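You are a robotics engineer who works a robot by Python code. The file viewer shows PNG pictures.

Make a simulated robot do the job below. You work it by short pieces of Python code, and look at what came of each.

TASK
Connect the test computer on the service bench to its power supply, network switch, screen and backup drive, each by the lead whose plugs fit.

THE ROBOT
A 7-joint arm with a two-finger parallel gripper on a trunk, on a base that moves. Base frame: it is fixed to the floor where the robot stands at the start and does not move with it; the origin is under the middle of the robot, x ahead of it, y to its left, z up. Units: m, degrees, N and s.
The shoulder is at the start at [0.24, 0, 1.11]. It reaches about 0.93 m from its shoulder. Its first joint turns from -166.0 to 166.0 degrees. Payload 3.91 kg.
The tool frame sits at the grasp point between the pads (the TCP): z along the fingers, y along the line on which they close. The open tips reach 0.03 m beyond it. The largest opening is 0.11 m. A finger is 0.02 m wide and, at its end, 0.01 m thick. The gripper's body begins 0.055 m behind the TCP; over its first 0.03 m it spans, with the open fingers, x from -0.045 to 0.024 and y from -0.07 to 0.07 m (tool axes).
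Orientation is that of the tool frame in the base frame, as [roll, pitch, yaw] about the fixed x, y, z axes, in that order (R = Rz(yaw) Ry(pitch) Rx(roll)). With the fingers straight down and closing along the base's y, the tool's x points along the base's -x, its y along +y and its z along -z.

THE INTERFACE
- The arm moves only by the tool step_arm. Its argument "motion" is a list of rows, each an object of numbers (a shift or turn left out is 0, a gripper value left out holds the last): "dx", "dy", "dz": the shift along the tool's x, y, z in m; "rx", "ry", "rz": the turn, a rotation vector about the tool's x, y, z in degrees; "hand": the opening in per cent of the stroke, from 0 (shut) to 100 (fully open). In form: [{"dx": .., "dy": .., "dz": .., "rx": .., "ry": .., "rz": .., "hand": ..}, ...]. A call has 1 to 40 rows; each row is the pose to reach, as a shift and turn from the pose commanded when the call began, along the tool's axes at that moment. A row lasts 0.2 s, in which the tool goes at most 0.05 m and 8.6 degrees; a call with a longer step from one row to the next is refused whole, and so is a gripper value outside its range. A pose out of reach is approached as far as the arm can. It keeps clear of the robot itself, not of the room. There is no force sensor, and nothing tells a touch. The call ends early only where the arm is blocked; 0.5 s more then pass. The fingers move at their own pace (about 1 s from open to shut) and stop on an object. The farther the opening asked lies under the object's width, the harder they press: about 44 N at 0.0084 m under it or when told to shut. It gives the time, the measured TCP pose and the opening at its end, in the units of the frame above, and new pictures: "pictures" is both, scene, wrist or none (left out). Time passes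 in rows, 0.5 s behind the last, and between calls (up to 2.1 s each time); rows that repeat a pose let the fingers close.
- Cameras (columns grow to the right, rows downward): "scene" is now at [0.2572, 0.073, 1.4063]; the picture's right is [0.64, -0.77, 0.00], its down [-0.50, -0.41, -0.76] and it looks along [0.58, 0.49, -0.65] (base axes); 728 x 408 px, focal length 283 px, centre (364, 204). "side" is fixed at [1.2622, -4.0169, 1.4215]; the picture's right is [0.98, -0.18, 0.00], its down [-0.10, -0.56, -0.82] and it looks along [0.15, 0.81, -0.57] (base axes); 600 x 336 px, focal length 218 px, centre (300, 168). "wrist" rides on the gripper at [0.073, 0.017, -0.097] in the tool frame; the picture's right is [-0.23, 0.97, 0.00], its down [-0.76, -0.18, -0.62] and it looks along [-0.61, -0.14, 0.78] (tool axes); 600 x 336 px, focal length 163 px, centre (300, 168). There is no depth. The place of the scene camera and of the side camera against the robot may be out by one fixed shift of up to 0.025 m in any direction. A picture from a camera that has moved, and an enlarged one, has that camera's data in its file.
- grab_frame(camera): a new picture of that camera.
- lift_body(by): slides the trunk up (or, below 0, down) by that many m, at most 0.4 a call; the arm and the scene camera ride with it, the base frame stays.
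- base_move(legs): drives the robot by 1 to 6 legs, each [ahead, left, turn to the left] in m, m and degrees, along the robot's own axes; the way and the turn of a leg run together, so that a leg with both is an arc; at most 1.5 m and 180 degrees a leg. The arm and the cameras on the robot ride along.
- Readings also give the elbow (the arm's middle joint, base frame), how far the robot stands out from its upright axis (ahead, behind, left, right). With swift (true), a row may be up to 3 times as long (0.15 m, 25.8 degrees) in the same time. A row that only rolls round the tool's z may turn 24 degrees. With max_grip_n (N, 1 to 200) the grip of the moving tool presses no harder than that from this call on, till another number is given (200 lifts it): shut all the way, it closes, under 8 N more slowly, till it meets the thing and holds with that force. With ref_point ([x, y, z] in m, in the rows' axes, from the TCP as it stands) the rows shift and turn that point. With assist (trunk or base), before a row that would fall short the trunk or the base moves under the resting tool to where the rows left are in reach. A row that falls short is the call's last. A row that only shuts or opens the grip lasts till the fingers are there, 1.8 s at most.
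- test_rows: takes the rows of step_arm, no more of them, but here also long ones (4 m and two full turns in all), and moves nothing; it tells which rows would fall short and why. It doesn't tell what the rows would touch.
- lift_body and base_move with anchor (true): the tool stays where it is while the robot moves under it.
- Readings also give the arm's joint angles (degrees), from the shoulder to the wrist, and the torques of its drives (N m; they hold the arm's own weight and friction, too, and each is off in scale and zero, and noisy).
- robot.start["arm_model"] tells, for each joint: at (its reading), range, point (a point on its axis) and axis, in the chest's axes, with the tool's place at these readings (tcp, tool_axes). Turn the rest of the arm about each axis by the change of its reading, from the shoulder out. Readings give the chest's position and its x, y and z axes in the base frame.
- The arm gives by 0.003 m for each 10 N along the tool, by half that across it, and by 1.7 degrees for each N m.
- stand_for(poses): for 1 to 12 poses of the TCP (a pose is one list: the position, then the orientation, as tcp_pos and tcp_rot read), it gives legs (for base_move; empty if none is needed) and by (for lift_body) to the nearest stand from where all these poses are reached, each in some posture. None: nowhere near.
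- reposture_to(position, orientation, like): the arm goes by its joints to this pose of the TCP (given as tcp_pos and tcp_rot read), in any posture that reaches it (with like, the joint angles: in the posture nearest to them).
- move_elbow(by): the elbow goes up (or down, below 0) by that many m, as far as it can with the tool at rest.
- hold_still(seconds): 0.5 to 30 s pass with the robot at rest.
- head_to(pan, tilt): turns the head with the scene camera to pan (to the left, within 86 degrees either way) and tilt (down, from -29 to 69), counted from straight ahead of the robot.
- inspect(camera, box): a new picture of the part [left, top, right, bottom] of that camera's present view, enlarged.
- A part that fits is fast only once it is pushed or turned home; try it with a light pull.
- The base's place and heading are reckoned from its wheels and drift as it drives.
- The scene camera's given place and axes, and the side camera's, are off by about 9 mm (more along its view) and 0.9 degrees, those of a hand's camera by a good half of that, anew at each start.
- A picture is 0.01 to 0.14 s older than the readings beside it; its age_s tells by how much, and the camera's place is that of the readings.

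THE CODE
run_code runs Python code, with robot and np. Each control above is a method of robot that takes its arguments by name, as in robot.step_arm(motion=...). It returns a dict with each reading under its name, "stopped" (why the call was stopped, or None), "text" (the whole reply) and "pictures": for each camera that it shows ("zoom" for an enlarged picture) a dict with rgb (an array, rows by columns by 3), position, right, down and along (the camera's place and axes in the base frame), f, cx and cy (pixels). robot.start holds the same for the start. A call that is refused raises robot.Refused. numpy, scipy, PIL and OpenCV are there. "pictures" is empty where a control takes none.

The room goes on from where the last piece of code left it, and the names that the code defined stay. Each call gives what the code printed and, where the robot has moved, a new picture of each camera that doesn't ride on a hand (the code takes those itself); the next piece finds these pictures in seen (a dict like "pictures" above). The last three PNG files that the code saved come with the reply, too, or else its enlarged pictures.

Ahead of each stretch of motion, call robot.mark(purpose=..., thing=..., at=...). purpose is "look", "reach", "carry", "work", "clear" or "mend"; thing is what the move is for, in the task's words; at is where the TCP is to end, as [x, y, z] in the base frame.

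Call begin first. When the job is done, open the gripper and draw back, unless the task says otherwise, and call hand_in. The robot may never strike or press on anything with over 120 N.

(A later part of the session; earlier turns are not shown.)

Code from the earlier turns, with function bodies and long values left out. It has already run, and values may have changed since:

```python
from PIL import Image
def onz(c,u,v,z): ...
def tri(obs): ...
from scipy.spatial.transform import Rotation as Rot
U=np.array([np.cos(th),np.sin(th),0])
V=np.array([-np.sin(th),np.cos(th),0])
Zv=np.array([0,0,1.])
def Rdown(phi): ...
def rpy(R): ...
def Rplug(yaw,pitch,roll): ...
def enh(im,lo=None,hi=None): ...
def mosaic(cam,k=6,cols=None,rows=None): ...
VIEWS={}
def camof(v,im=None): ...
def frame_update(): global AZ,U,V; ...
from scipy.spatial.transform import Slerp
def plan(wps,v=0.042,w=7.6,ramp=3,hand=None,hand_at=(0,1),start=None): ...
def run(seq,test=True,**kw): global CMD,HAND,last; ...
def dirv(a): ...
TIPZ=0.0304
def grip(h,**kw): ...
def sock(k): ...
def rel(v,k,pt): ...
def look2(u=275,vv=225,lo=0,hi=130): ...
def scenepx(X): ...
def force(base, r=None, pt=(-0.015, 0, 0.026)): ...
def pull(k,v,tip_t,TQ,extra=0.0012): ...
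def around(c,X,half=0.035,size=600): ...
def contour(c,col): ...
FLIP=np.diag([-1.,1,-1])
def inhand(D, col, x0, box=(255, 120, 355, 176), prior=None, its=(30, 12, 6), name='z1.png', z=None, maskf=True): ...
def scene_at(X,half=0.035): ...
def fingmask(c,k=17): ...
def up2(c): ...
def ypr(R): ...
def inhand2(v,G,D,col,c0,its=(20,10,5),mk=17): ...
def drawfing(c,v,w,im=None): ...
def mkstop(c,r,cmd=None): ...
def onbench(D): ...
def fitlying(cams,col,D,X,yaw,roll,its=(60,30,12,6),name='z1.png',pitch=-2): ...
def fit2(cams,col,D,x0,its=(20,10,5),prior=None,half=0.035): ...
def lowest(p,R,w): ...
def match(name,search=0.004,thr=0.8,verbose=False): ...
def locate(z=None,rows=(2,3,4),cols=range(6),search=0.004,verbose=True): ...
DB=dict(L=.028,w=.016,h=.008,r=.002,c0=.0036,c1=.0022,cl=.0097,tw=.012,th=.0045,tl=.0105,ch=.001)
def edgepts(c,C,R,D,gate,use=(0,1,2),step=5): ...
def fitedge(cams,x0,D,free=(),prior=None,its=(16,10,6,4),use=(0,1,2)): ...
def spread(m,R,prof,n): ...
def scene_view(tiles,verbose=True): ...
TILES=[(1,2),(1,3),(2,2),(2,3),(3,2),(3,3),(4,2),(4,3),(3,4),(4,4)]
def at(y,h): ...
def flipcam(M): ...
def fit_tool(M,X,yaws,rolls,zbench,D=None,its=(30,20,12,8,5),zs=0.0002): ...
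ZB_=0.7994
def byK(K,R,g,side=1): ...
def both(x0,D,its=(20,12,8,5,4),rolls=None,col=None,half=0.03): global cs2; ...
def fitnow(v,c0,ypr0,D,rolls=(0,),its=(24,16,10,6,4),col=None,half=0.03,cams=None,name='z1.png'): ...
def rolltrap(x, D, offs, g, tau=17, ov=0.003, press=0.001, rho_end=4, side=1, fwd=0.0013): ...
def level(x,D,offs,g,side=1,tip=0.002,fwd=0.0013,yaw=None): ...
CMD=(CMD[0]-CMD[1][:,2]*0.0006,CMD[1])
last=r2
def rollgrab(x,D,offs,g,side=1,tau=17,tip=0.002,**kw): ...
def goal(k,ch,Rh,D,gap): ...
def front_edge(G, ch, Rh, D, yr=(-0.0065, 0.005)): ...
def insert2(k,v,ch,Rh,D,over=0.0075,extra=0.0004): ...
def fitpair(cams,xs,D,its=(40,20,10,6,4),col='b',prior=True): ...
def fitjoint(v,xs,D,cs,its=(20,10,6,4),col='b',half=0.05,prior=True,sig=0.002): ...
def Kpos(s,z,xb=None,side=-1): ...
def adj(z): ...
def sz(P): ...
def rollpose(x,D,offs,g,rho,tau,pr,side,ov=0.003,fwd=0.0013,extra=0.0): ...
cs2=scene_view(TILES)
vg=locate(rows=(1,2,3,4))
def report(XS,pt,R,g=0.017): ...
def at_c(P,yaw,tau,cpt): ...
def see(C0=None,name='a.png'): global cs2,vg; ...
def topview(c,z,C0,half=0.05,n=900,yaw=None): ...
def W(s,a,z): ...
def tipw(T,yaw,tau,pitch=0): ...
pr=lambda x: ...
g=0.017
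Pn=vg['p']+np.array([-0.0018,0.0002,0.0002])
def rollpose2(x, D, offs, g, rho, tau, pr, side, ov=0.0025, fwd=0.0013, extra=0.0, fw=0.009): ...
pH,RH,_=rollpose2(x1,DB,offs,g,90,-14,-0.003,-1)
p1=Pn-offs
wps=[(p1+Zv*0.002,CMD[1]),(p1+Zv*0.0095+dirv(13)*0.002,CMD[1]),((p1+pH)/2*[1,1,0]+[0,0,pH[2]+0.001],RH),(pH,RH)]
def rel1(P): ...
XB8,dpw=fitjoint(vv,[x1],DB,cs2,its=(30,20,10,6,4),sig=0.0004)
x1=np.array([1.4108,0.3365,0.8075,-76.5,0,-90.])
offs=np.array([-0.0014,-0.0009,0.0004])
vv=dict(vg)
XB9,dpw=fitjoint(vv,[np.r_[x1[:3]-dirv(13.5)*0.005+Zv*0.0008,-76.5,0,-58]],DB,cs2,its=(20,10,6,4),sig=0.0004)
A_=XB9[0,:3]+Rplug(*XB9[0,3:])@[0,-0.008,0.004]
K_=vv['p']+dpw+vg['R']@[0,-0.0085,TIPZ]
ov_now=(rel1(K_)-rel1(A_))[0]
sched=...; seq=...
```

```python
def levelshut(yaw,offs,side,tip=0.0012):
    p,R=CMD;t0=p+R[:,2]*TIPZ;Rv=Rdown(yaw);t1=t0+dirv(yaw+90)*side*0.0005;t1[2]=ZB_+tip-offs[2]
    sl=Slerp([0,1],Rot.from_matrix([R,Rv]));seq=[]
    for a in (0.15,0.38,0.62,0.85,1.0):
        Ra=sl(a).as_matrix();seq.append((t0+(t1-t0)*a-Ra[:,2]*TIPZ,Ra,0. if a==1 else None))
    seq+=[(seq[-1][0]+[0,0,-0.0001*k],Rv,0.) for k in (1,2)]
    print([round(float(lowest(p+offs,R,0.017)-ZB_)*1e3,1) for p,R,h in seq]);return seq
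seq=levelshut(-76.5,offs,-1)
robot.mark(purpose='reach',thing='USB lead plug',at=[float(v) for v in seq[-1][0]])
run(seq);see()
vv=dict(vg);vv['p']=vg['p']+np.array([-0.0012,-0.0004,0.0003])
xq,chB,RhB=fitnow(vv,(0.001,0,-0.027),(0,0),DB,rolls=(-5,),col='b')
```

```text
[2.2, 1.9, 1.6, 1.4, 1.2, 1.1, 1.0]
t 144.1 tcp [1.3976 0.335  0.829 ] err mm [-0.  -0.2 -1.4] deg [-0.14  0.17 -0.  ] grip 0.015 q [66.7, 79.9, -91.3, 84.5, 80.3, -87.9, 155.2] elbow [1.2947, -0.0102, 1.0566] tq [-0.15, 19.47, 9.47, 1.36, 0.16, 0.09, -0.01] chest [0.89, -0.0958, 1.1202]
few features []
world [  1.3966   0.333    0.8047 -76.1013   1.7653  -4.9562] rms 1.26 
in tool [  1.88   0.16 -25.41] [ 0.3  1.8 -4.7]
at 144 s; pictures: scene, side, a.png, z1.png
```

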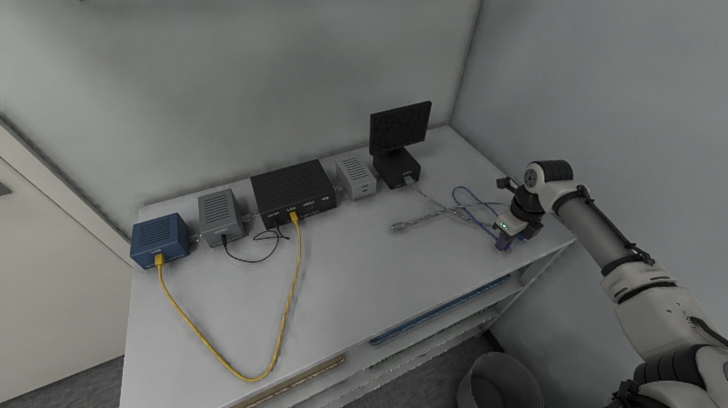

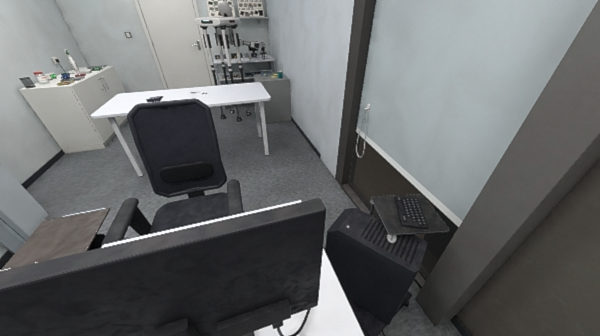

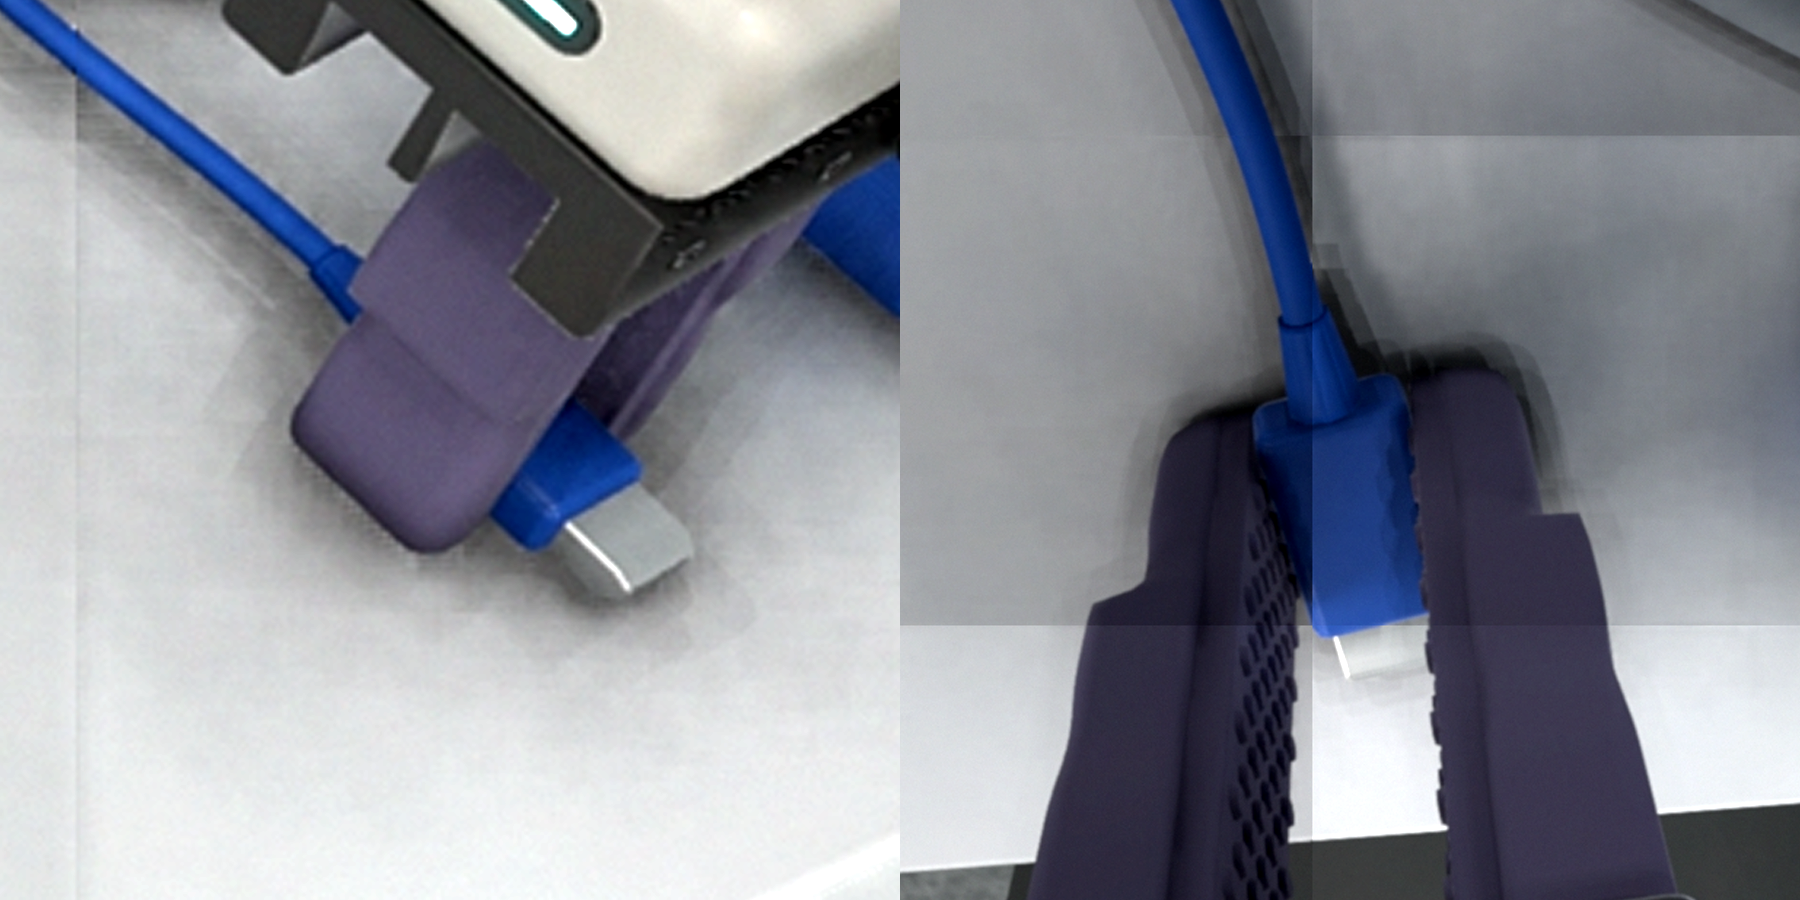

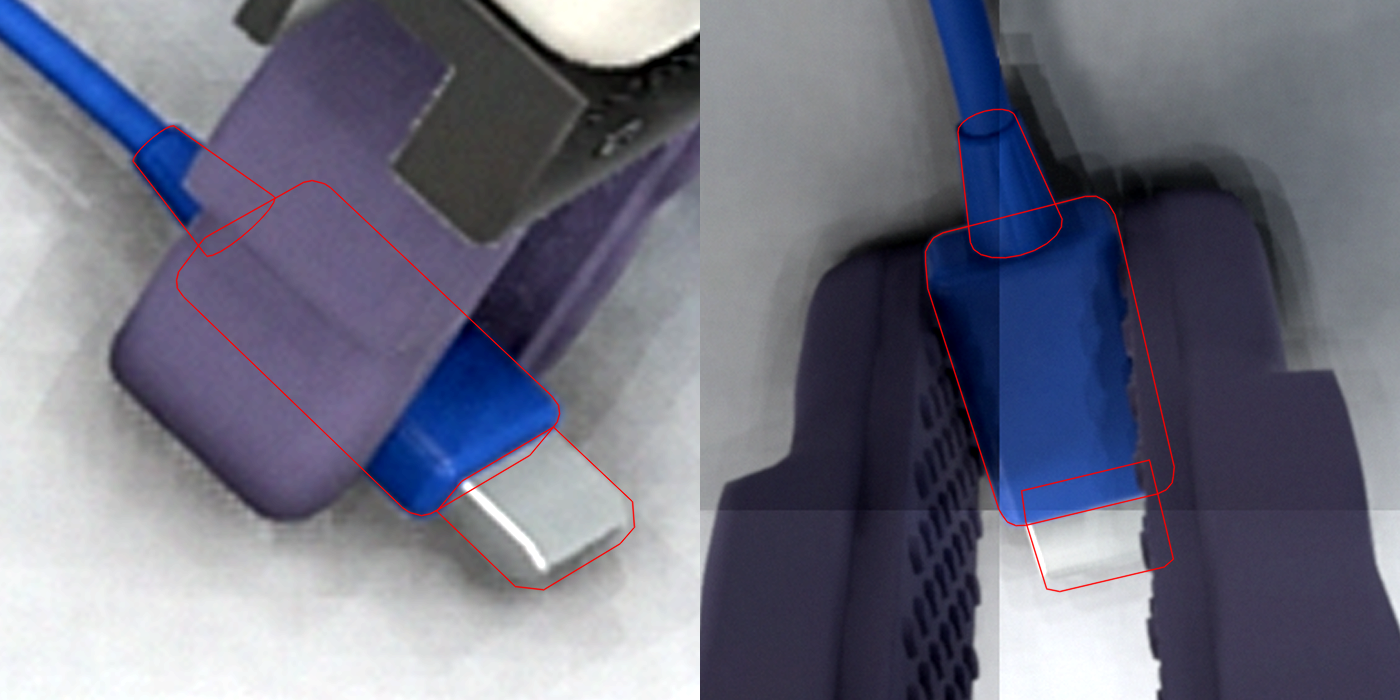

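```python
wps=[(np.array([1.395,0.339,0.87]),Rdown(-74)),(np.array([1.36,0.355,0.985]),Rdown(-50)),(np.array([1.26,0.365,1.05]),Rdown(10)),(np.array([1.13,0.37,1.03]),Rdown(70)),(np.array([1.03,0.40,0.96]),Rdown(AZ))]
seq=plan(wps,v=0.032,w=7.2);print(len(seq))
pre,Rg,tip_t=goal('pcUSB',chB,RhB,DB,0.004)
robot.mark(purpose='carry',thing='USB lead plug to the test computer',at=[float(v) for v in pre])
run(seq)
Sm=mosaic('scene',3);Image.fromarray(Sm['rgb'][250:1100,500:1900]).save('a.png')
Image.fromarray(robot.grab_frame(camera='wrist')['pictures']['wrist']['rgb']).resize((1200,672)).save('b.png')
```

```text
29
t 150.3 tcp [1.0288 0.3998 0.9599] err mm [-1.2 -0.2 -0.1] deg [-0.22  0.17  0.21] grip 0.015 q [43.0, 91.7, -83.2, 119.8, 95.1, -95.1, 40.0] elbow [1.2703, 0.1338, 1.131] tq [0.51, 15.37, 9.12, -0.35, 0.14, 0.03, -0.02] chest [0.8896, -0.0948, 1.1173]
at 151 s; pictures: scene, side, a.png, b.png
```

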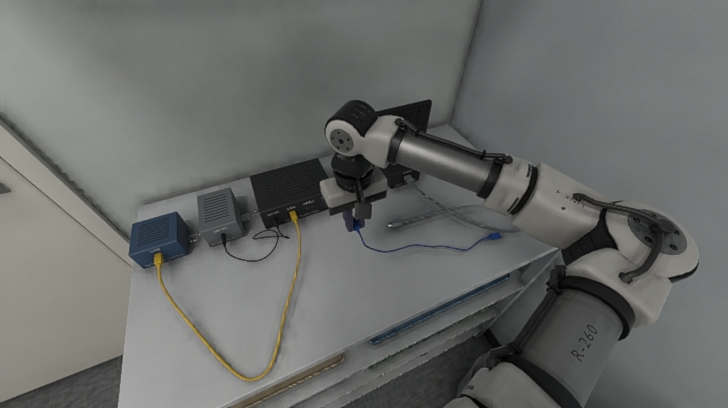

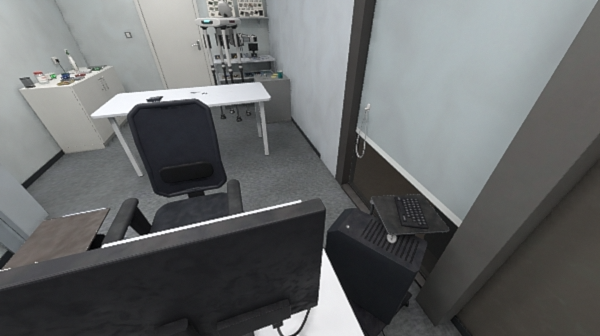

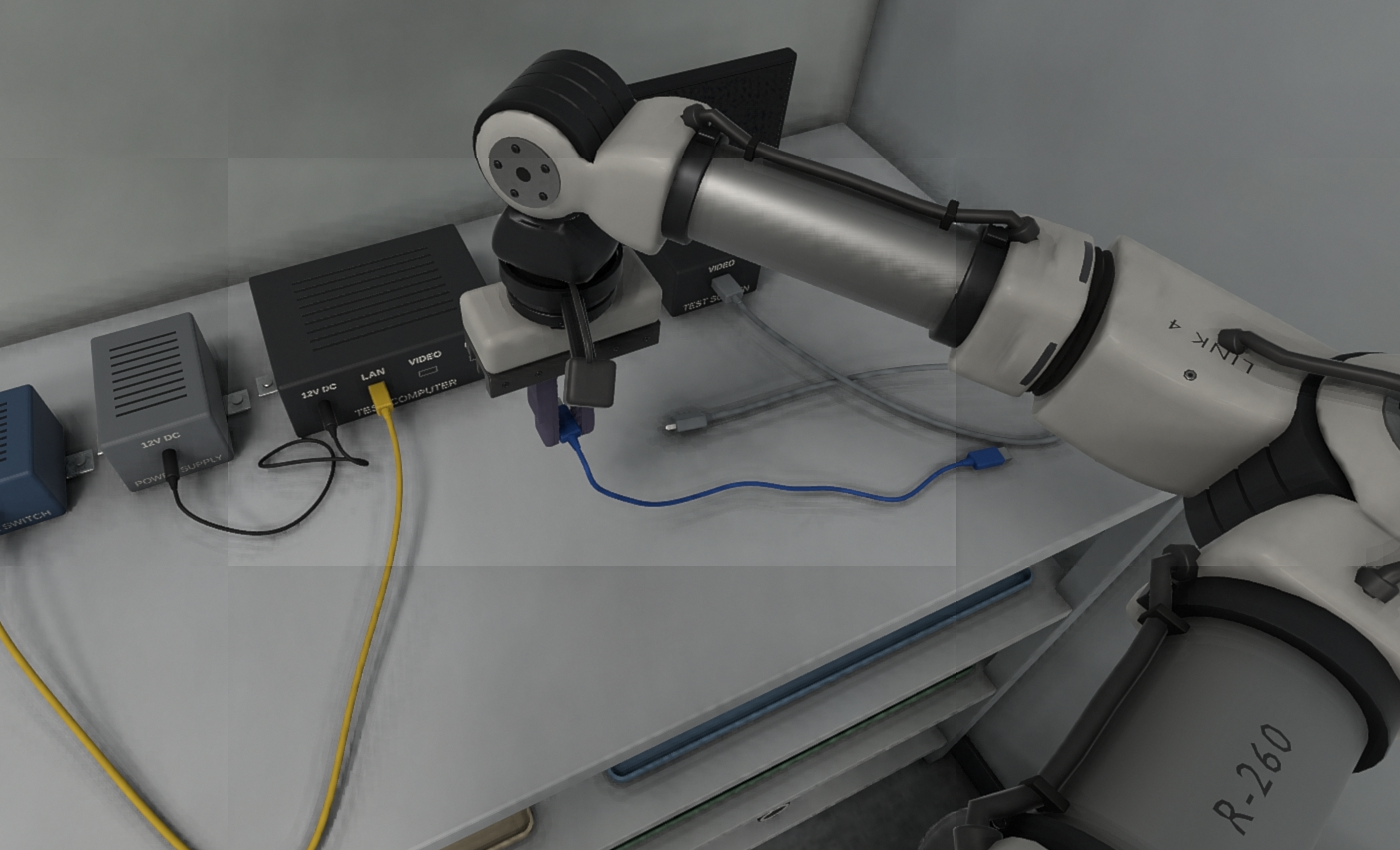

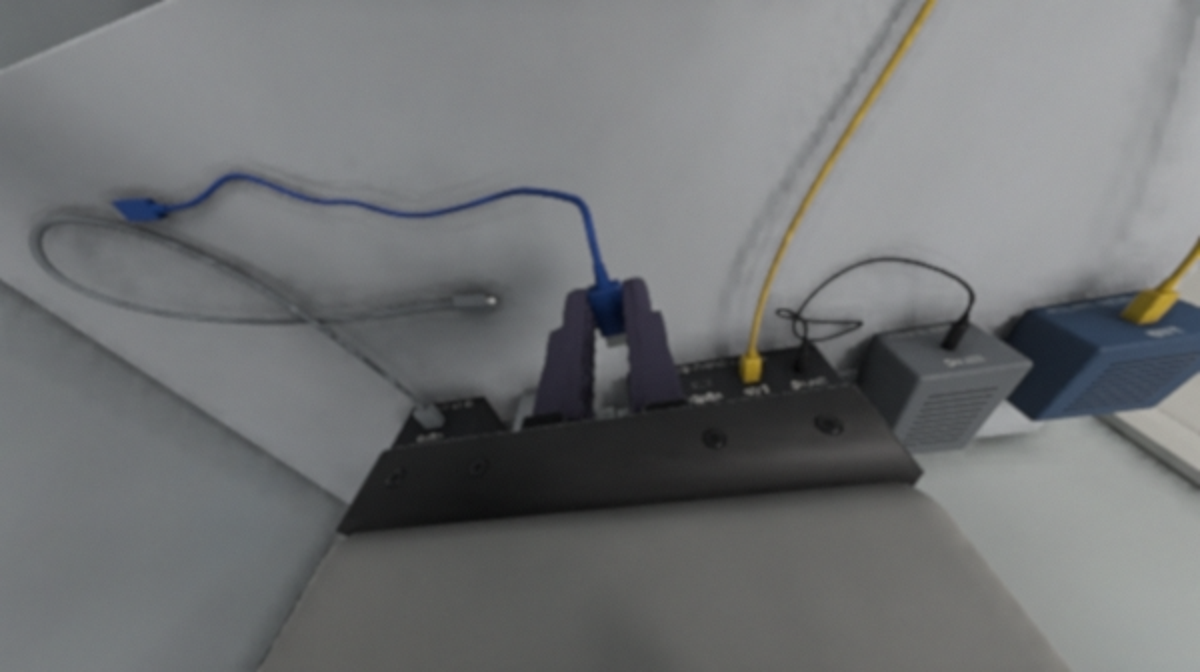

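```python
pre=pre+0.0007*U
wps=[(pre-V*0.075+Zv*0.035+U*0.008,Rg),(pre-V*0.018+Zv*0.003,Rg),(pre,Rg)]
run(plan(wps,v=0.025,w=5));TQ0=np.array(last['joint torques'])
cs2=scene_view(TILES);v=locate()
xq,ch2,Rh2=fitnow(v,chB,ypr(RhB)[:2],DB,rolls=(ypr(RhB)[2],),col='b',its=(12,8,5,4))
G3,z_=look2(*scenepx(sock('pcUSB')-V*0.015));import shutil;shutil.copy('z1.png','a.png')
xq,ch2,Rh2=fitnow(v,chB,ypr(RhB)[:2],DB,rolls=(ypr(RhB)[2],),col='b',its=(12,8,5,4))
print(front_edge(G3,ch2,Rh2,DB,yr=(-0.005,0.003)));print(rel(v,'pcUSB',goal('pcUSB',ch2,Rh2,DB,0)[2])*1e3)
```

```text
t 153.7 tcp [0.9997 0.5418 0.8596] err mm [-0.5 -0.5 -0.8] deg [-0.18 -0.23  0.29] grip 0.0149 q [24.6, 83.0, -90.8, 91.1, 86.0, -85.7, 29.7] elbow [1.2066, 0.2327, 1.0741] tq [-0.01, 18.16, 9.66, 1.07, 0.1, 0.25, 0.04] chest [0.8906, -0.0958, 1.1186]
scene n 33 [-0.31  0.09  8.  ] [0.009 0.018 0.   ] rms 0.09
locate n 17 rms 0.29 p-cmd UVZ mm [-1.19 -0.88  0.23] rot UVZ [-0.1  -0.22  0.25]
world [ 0.9966  0.5439  0.835  97.4109  0.0802 -0.774 ] rms 1.57 
in tool [  2.13   0.18 -25.8 ] [-0.1  1.8 -5.3]
world [ 0.9966  0.5439  0.835  97.4109  0.0802 -0.774 ] rms 1.57 
in tool [  2.13   0.18 -25.8 ] [-0.1  1.8 -5.3]
(np.float64(-1.5475367754484295), np.float64(-0.4349696394851736), np.float64(0.08635898076195411))
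[-0.3868 -4.6632 -0.1931]
at 154 s; pictures: scene, side, a.png, z1.png
```

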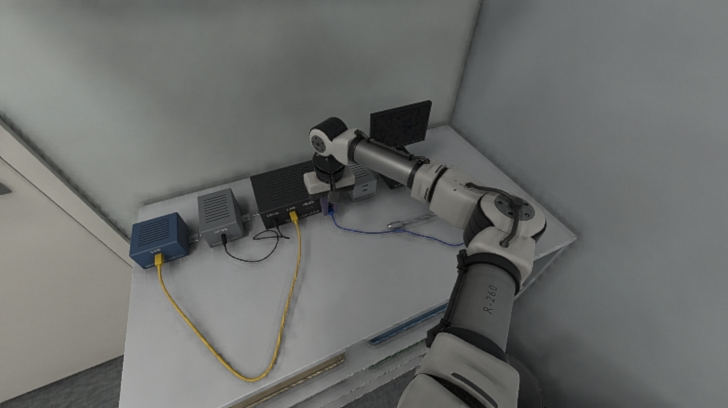

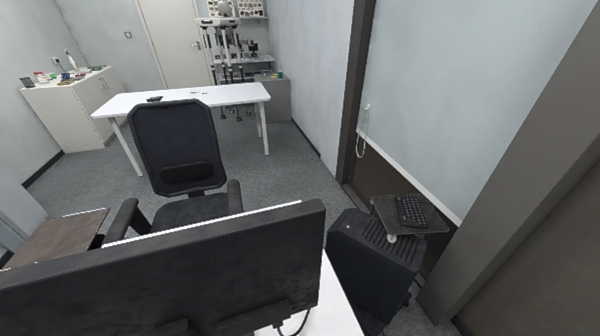

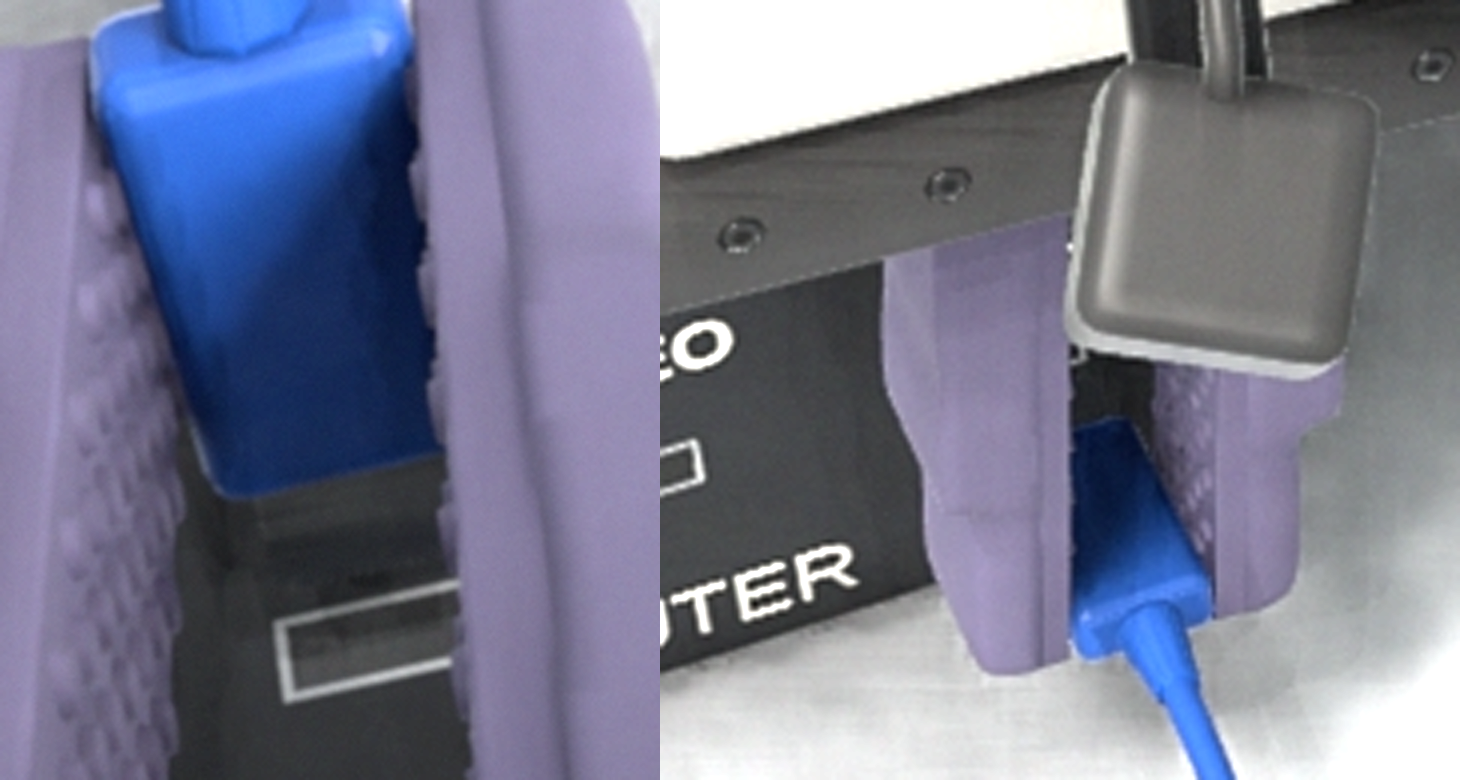

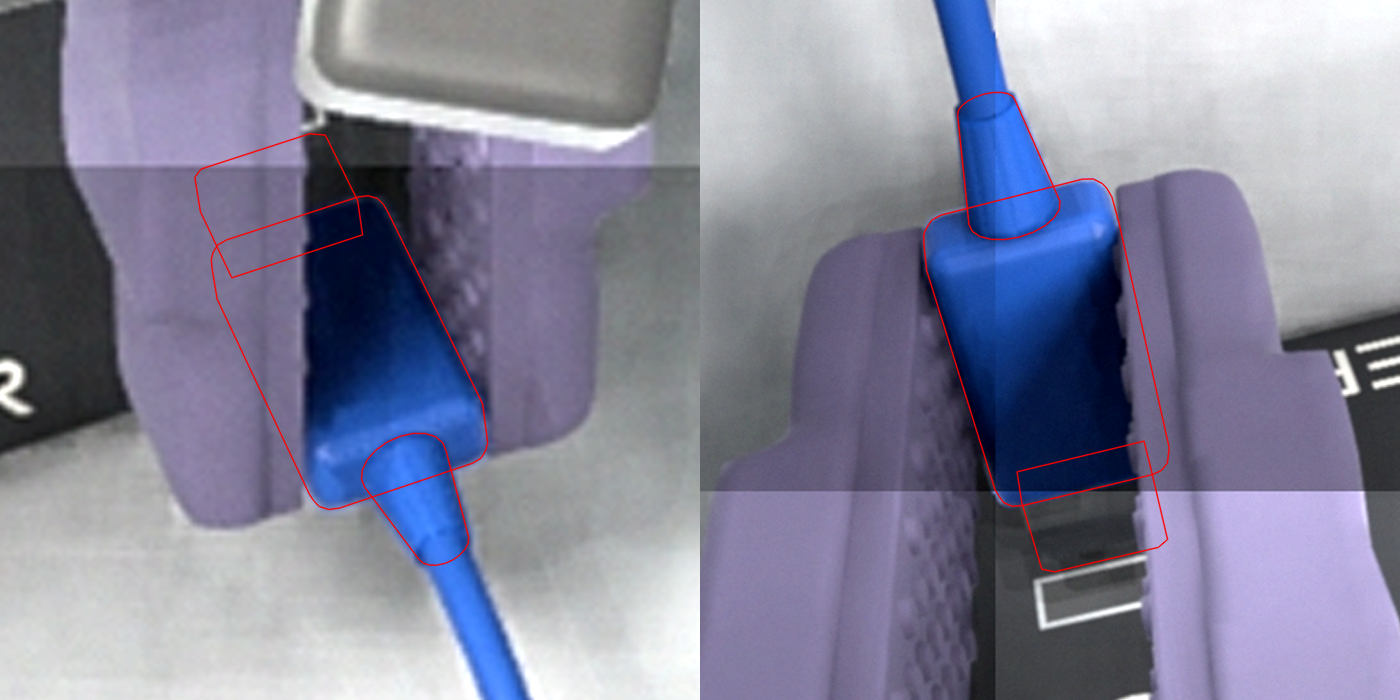

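```python
Rh3=Rplug(0,1.8,-5.7);ch3=np.array([0.0021,0.00018,-0.0257])
robot.mark(purpose='work',thing='USB lead plug into the test computer',at=[float(x) for x in CMD[0]+V*0.015])
ok,tip_t=insert2('pcUSB',v,ch3,Rh3,DB);print('force',force(TQ0))
v=locate();print(rel(v,'pcUSB',tip_t)*1e3)
G3,z_=look2(*scenepx(sock('pcUSB')-V*0.015))
```

```text
t 155.5 tcp [0.9991 0.5565 0.8611] err mm [ 0.9 -8.3  0.7] deg [-1.38 -0.2   0.35] grip 0.0149 q [21.7, 82.4, -89.7, 85.5, 87.5, -86.6, 26.7] elbow [1.1972, 0.2427, 1.0708] tq [-2.82, 21.34, 12.94, -2.01, -2.13, 3.91, 0.1] chest [0.8902, -0.097, 1.1174]
force [ 1.3 18.7 -1.3]
locate n 20 rms 0.29 p-cmd UVZ mm [-1.04 -7.96  1.  ] rot UVZ [-1.32  0.02  0.41]
[-0.0362 10.2649  0.213 ]
at 156 s; pictures: scene, side, z1.png
```

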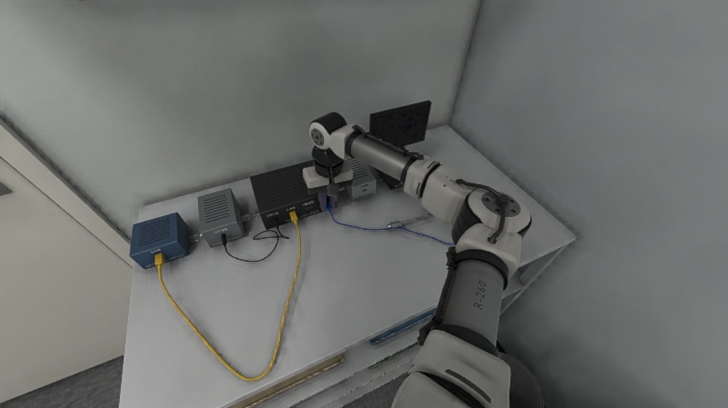

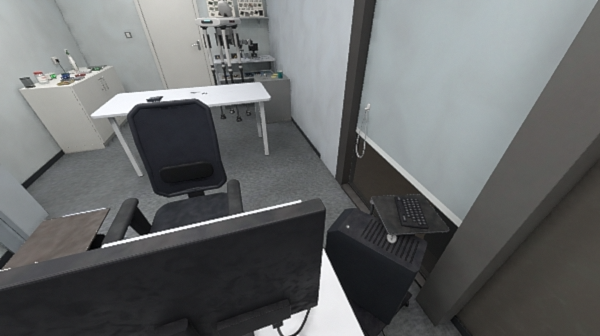

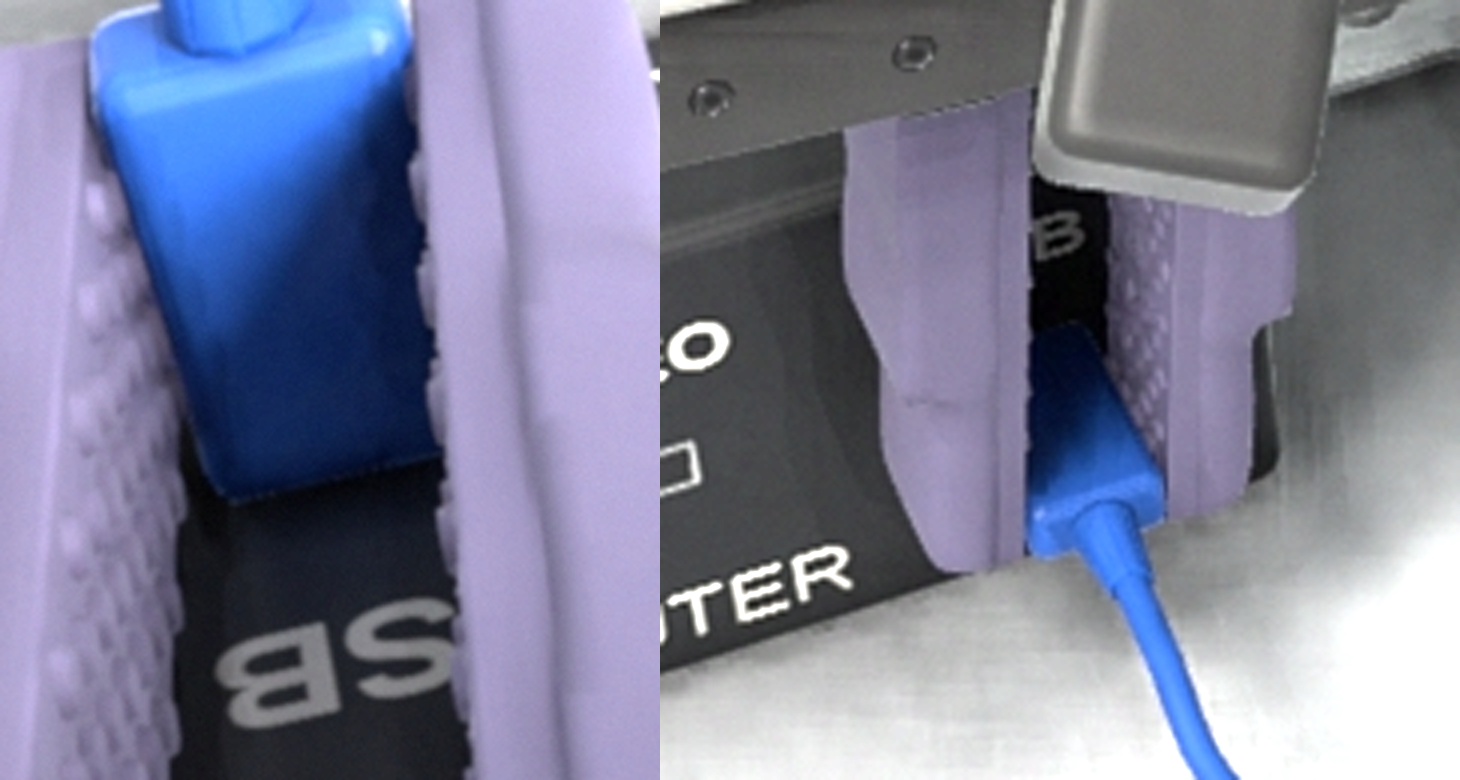

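```python
robot.mark(purpose='work',thing='USB lead plug, light pull',at=[float(x) for x in v['p']])
v2=pull('pcUSB',v,tip_t,TQ0)
Wm=mosaic('wrist',3);Image.fromarray(Wm['rgb']).save('a.png')
Sm=mosaic('scene',3);Image.fromarray(Sm['rgb'][250:1100,500:1900]).save('b.png')
```

```text
t 156.3 tcp [0.9991 0.5565 0.862 ] err mm [-0.3  0.8  1.6] deg [-0.17 -0.14  0.25] grip 0.0149 q [22.8, 82.2, -89.7, 87.2, 86.6, -85.7, 27.4] elbow [1.1982, 0.2376, 1.0689] tq [0.15, 17.74, 9.25, 1.31, 0.17, 0.33, 0.07] chest [0.8896, -0.0961, 1.1168]
force [-0.4  0.2 -0.9]
locate n 18 rms 0.28 p-cmd UVZ mm [-1.15  0.66  0.62] rot UVZ [-0.18 -0.08  0.25]
before [-0.0362 10.2649  0.213 ] after [-0.0219 10.2392  0.3537]
at 156 s; pictures: scene, side, a.png, b.png
```

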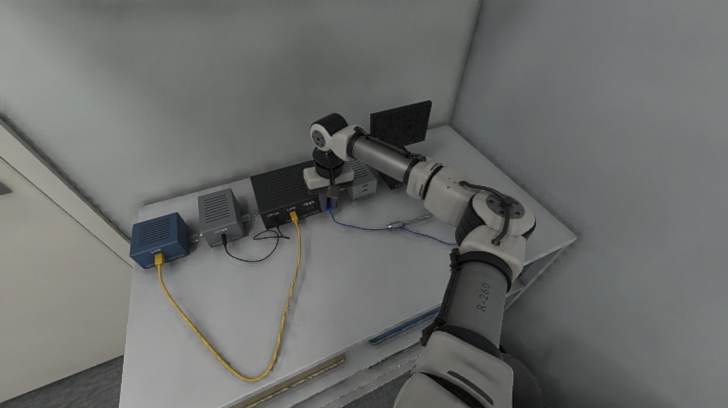

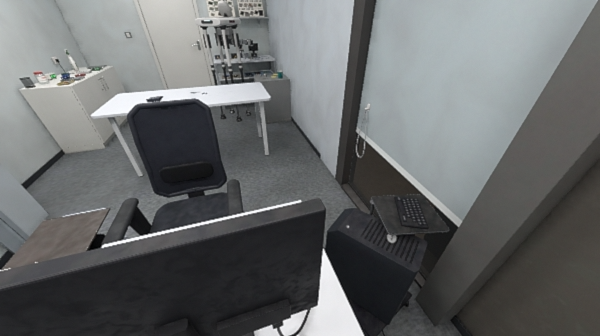

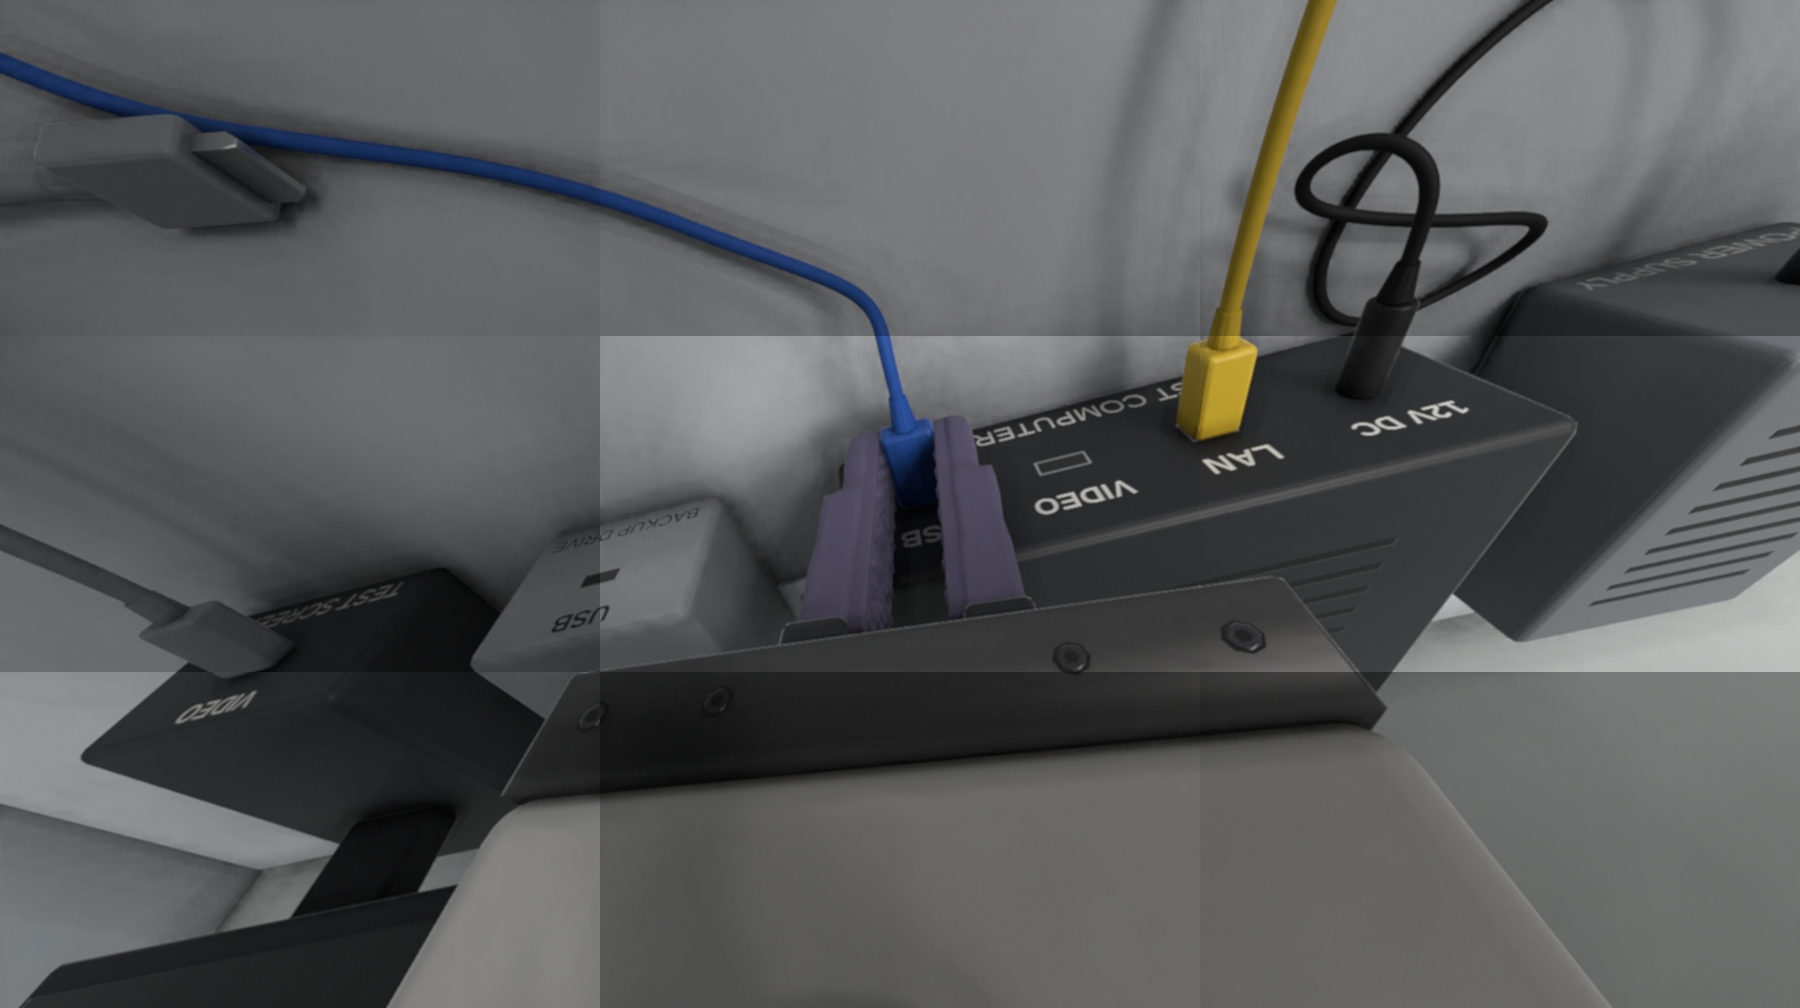

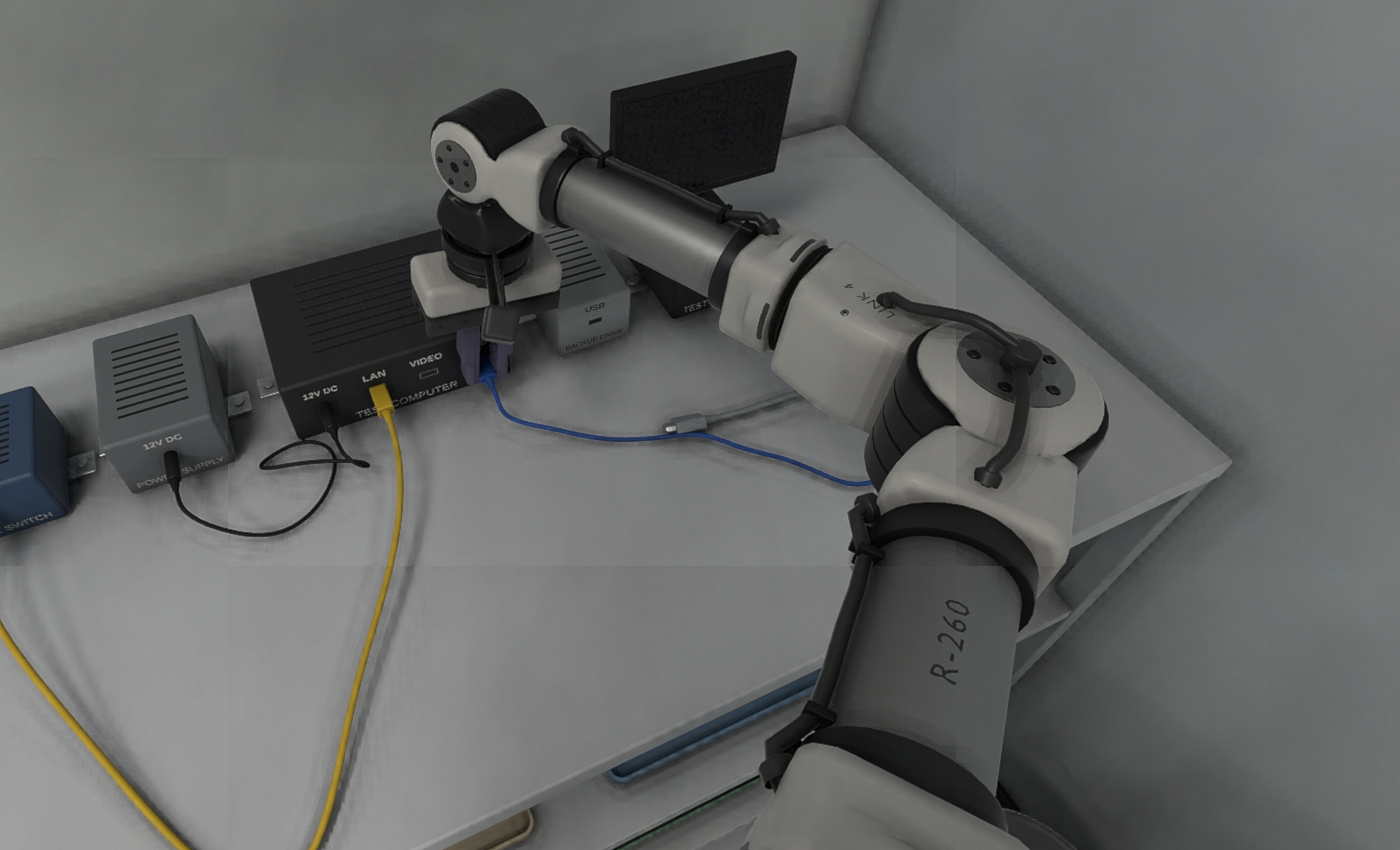

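```python
c=camof(VIEWS['S'],dict(rgb=None,f=283.1,cx=364,cy=204));c['position']=cs2['position']
Pa=onz(c,(965+500)/3,(462+250)/3,0.806);Pb=onz(c,(1008+500)/3,(453+250)/3,0.806);print(Pa,Pb,np.degrees(np.arctan2(*(Pb-Pa)[[1,0]])))
print('cable now at',onz(c,(870+500)/3,(484+250)/3,0.802),'was',onz(c,(900+500)/3,(499+250)/3,0.802))
robot.mark(purpose='clear',thing='USB lead plug',at=[float(x) for x in CMD[0]+Zv*0.035])
p0,R0=CMD
grip(24)
tgt=np.array([1.315,0.385,0.90])
wps=[(p0+Zv*0.03-V*0.004,R0),(p0+Zv*0.06-V*0.03+U*0.03,Rdown(90)),(np.array([1.19,0.44,0.925]),Rdown(45)),(tgt,Rdown(5))]
robot.mark(purpose='reach',thing='second USB lead plug',at=[float(x) for x in tgt])
run(plan(wps,v=0.035,w=7.2))
cs2=scene_view(TILES);vg=locate(rows=(0,1,2,3,4,5))
C0=np.array([1.34,0.38,0.805])
Image.fromarray(np.hstack([enh(around(c_,C0,0.08,900)['rgb']) for c_ in (cs2,camof(vg))])).save('a.png')
```

```text
[1.3714 0.3632 0.806 ] [1.4126 0.361  0.806 ] -3.157662821834541
cable now at [1.2842 0.3683 0.802 ] was [1.3008 0.3479 0.802 ]
t 157.1 tcp [0.9985 0.5556 0.8598] err mm [-0.9 -0.1 -0.6] deg [-0.17 -0.14  0.25] grip 0.0258 q [23.0, 82.1, -89.7, 87.6, 86.4, -85.6, 27.6] elbow [1.2004, 0.2365, 1.0696] tq [0.04, 18.98, 9.72, 1.11, 0.25, 0.08, -0.01] chest [0.8897, -0.0963, 1.1168]
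t 160.8 tcp [1.3158 0.3841 0.8992] err mm [ 0.8 -0.9 -0.8] deg [-0.29 -0.13  0.1 ] grip 0.0258 q [61.1, 86.7, -89.0, 93.4, 86.8, -91.4, 87.7] elbow [1.298, 0.0235, 1.1017] tq [0.11, 18.24, 9.57, 1.12, 0.08, 0.13, 0.03] chest [0.8888, -0.0952, 1.1188]
scene n 39 [-0.44  0.02  9.06] [ 0.011  0.024 -0.004] rms 0.09
few features ['scT3']
at 161 s; pictures: scene, side, a.png
```

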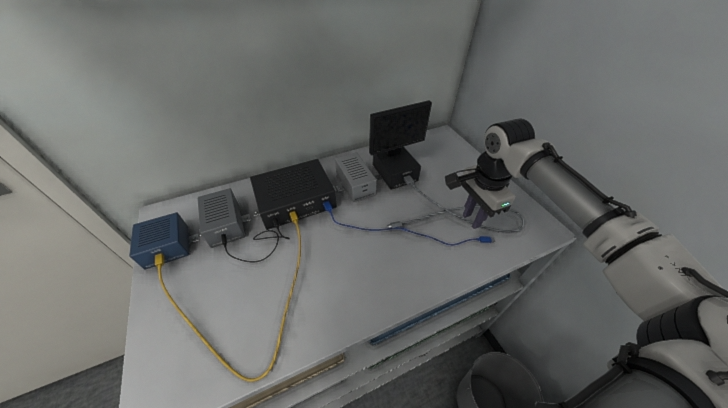

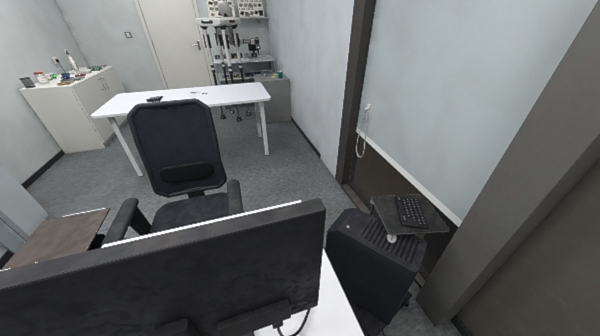

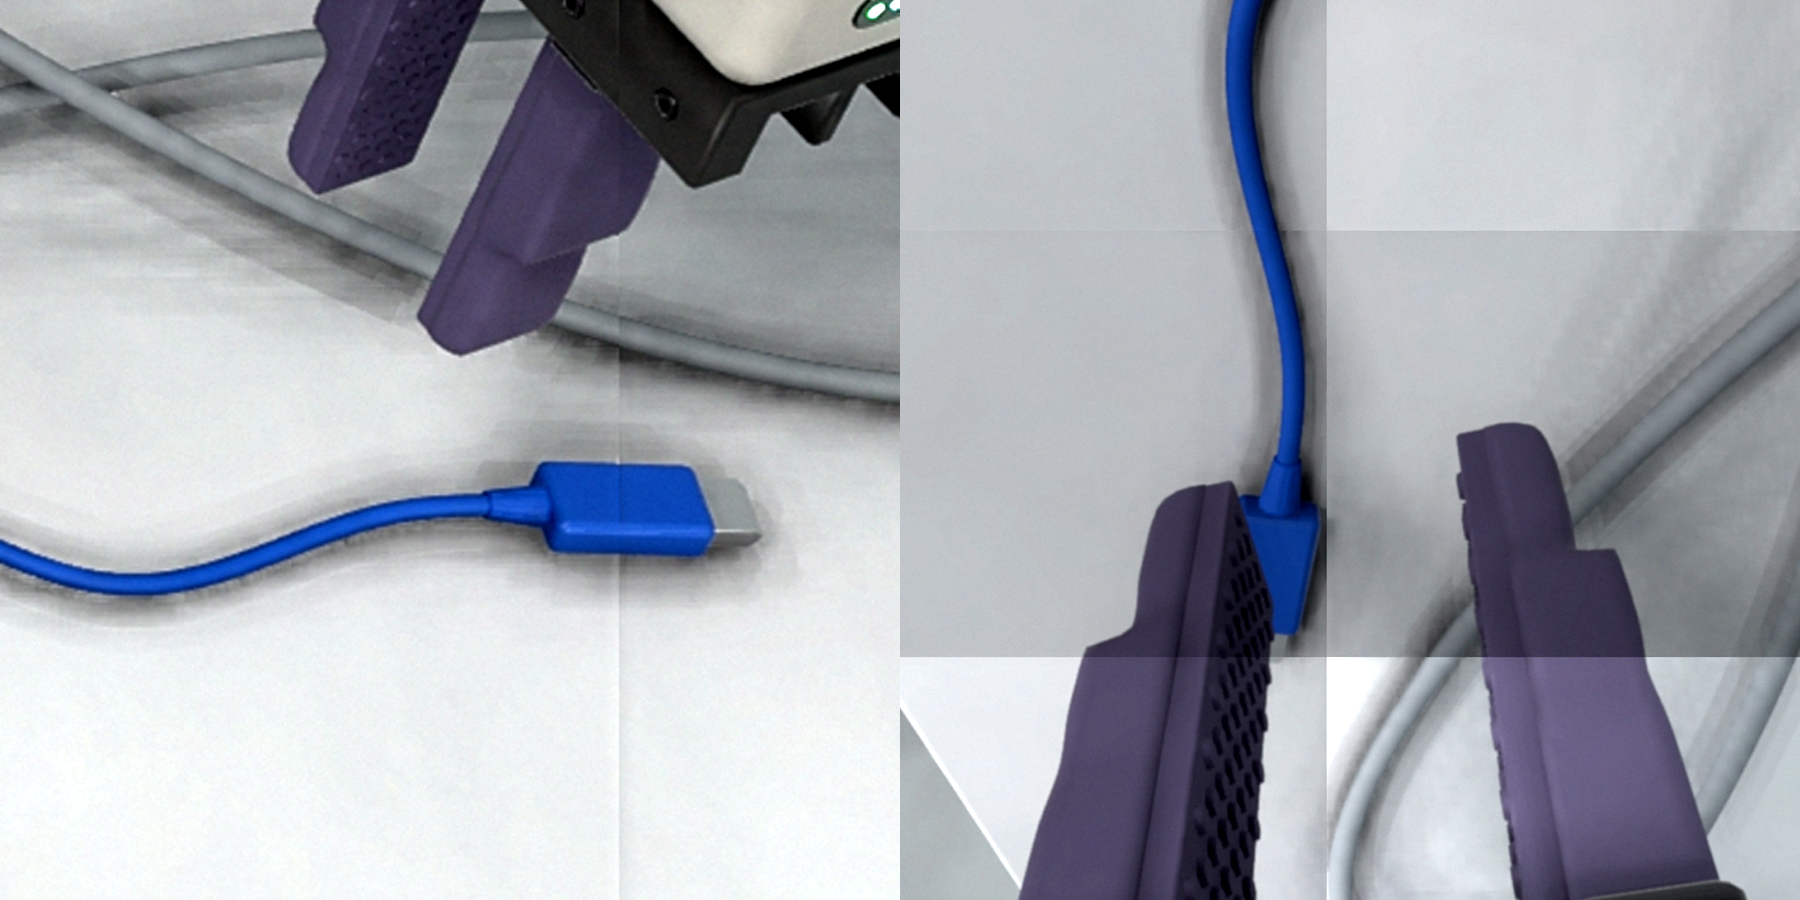

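```python
a=around(cs2,C0,0.08,900);b=around(camof(vg),C0,0.08,900)
E,e=tri([(a,485,505),(b,1290-900,461)]);F=onz(a,757,512,0.8035);print(E,e,F)
yw=np.degrees(np.arctan2(*(F-E)[[1,0]]));print(yw)
vv=dict(vg);vv['p']=vg['p']+np.array([-0.0012,-0.0004,0.0003])
XC,dpw=fitjoint(vv,[np.r_[(E+dirv(yw)*0.0237)[:2],0.804,yw,0,5]],DB,cs2,its=(30,20,10,6,4),sig=0.0005,half=0.04);print(XC,vv['p']+dpw-CMD[0])
```

```text
[1.3414 0.3689 0.803 ] [0.00040983925469115337, 0.0004098392546906802] [1.3859 0.3537 0.8035]
-18.869007421369464
rms 1.0352467473595481 dp mm [0.0377 0.3672 0.3831]
[[  1.3628   0.3608   0.804  -18.2301   0.631   -4.2393]] [-0.0012 -0.0004 -0.    ]
at 161 s; pictures: z1.png
```

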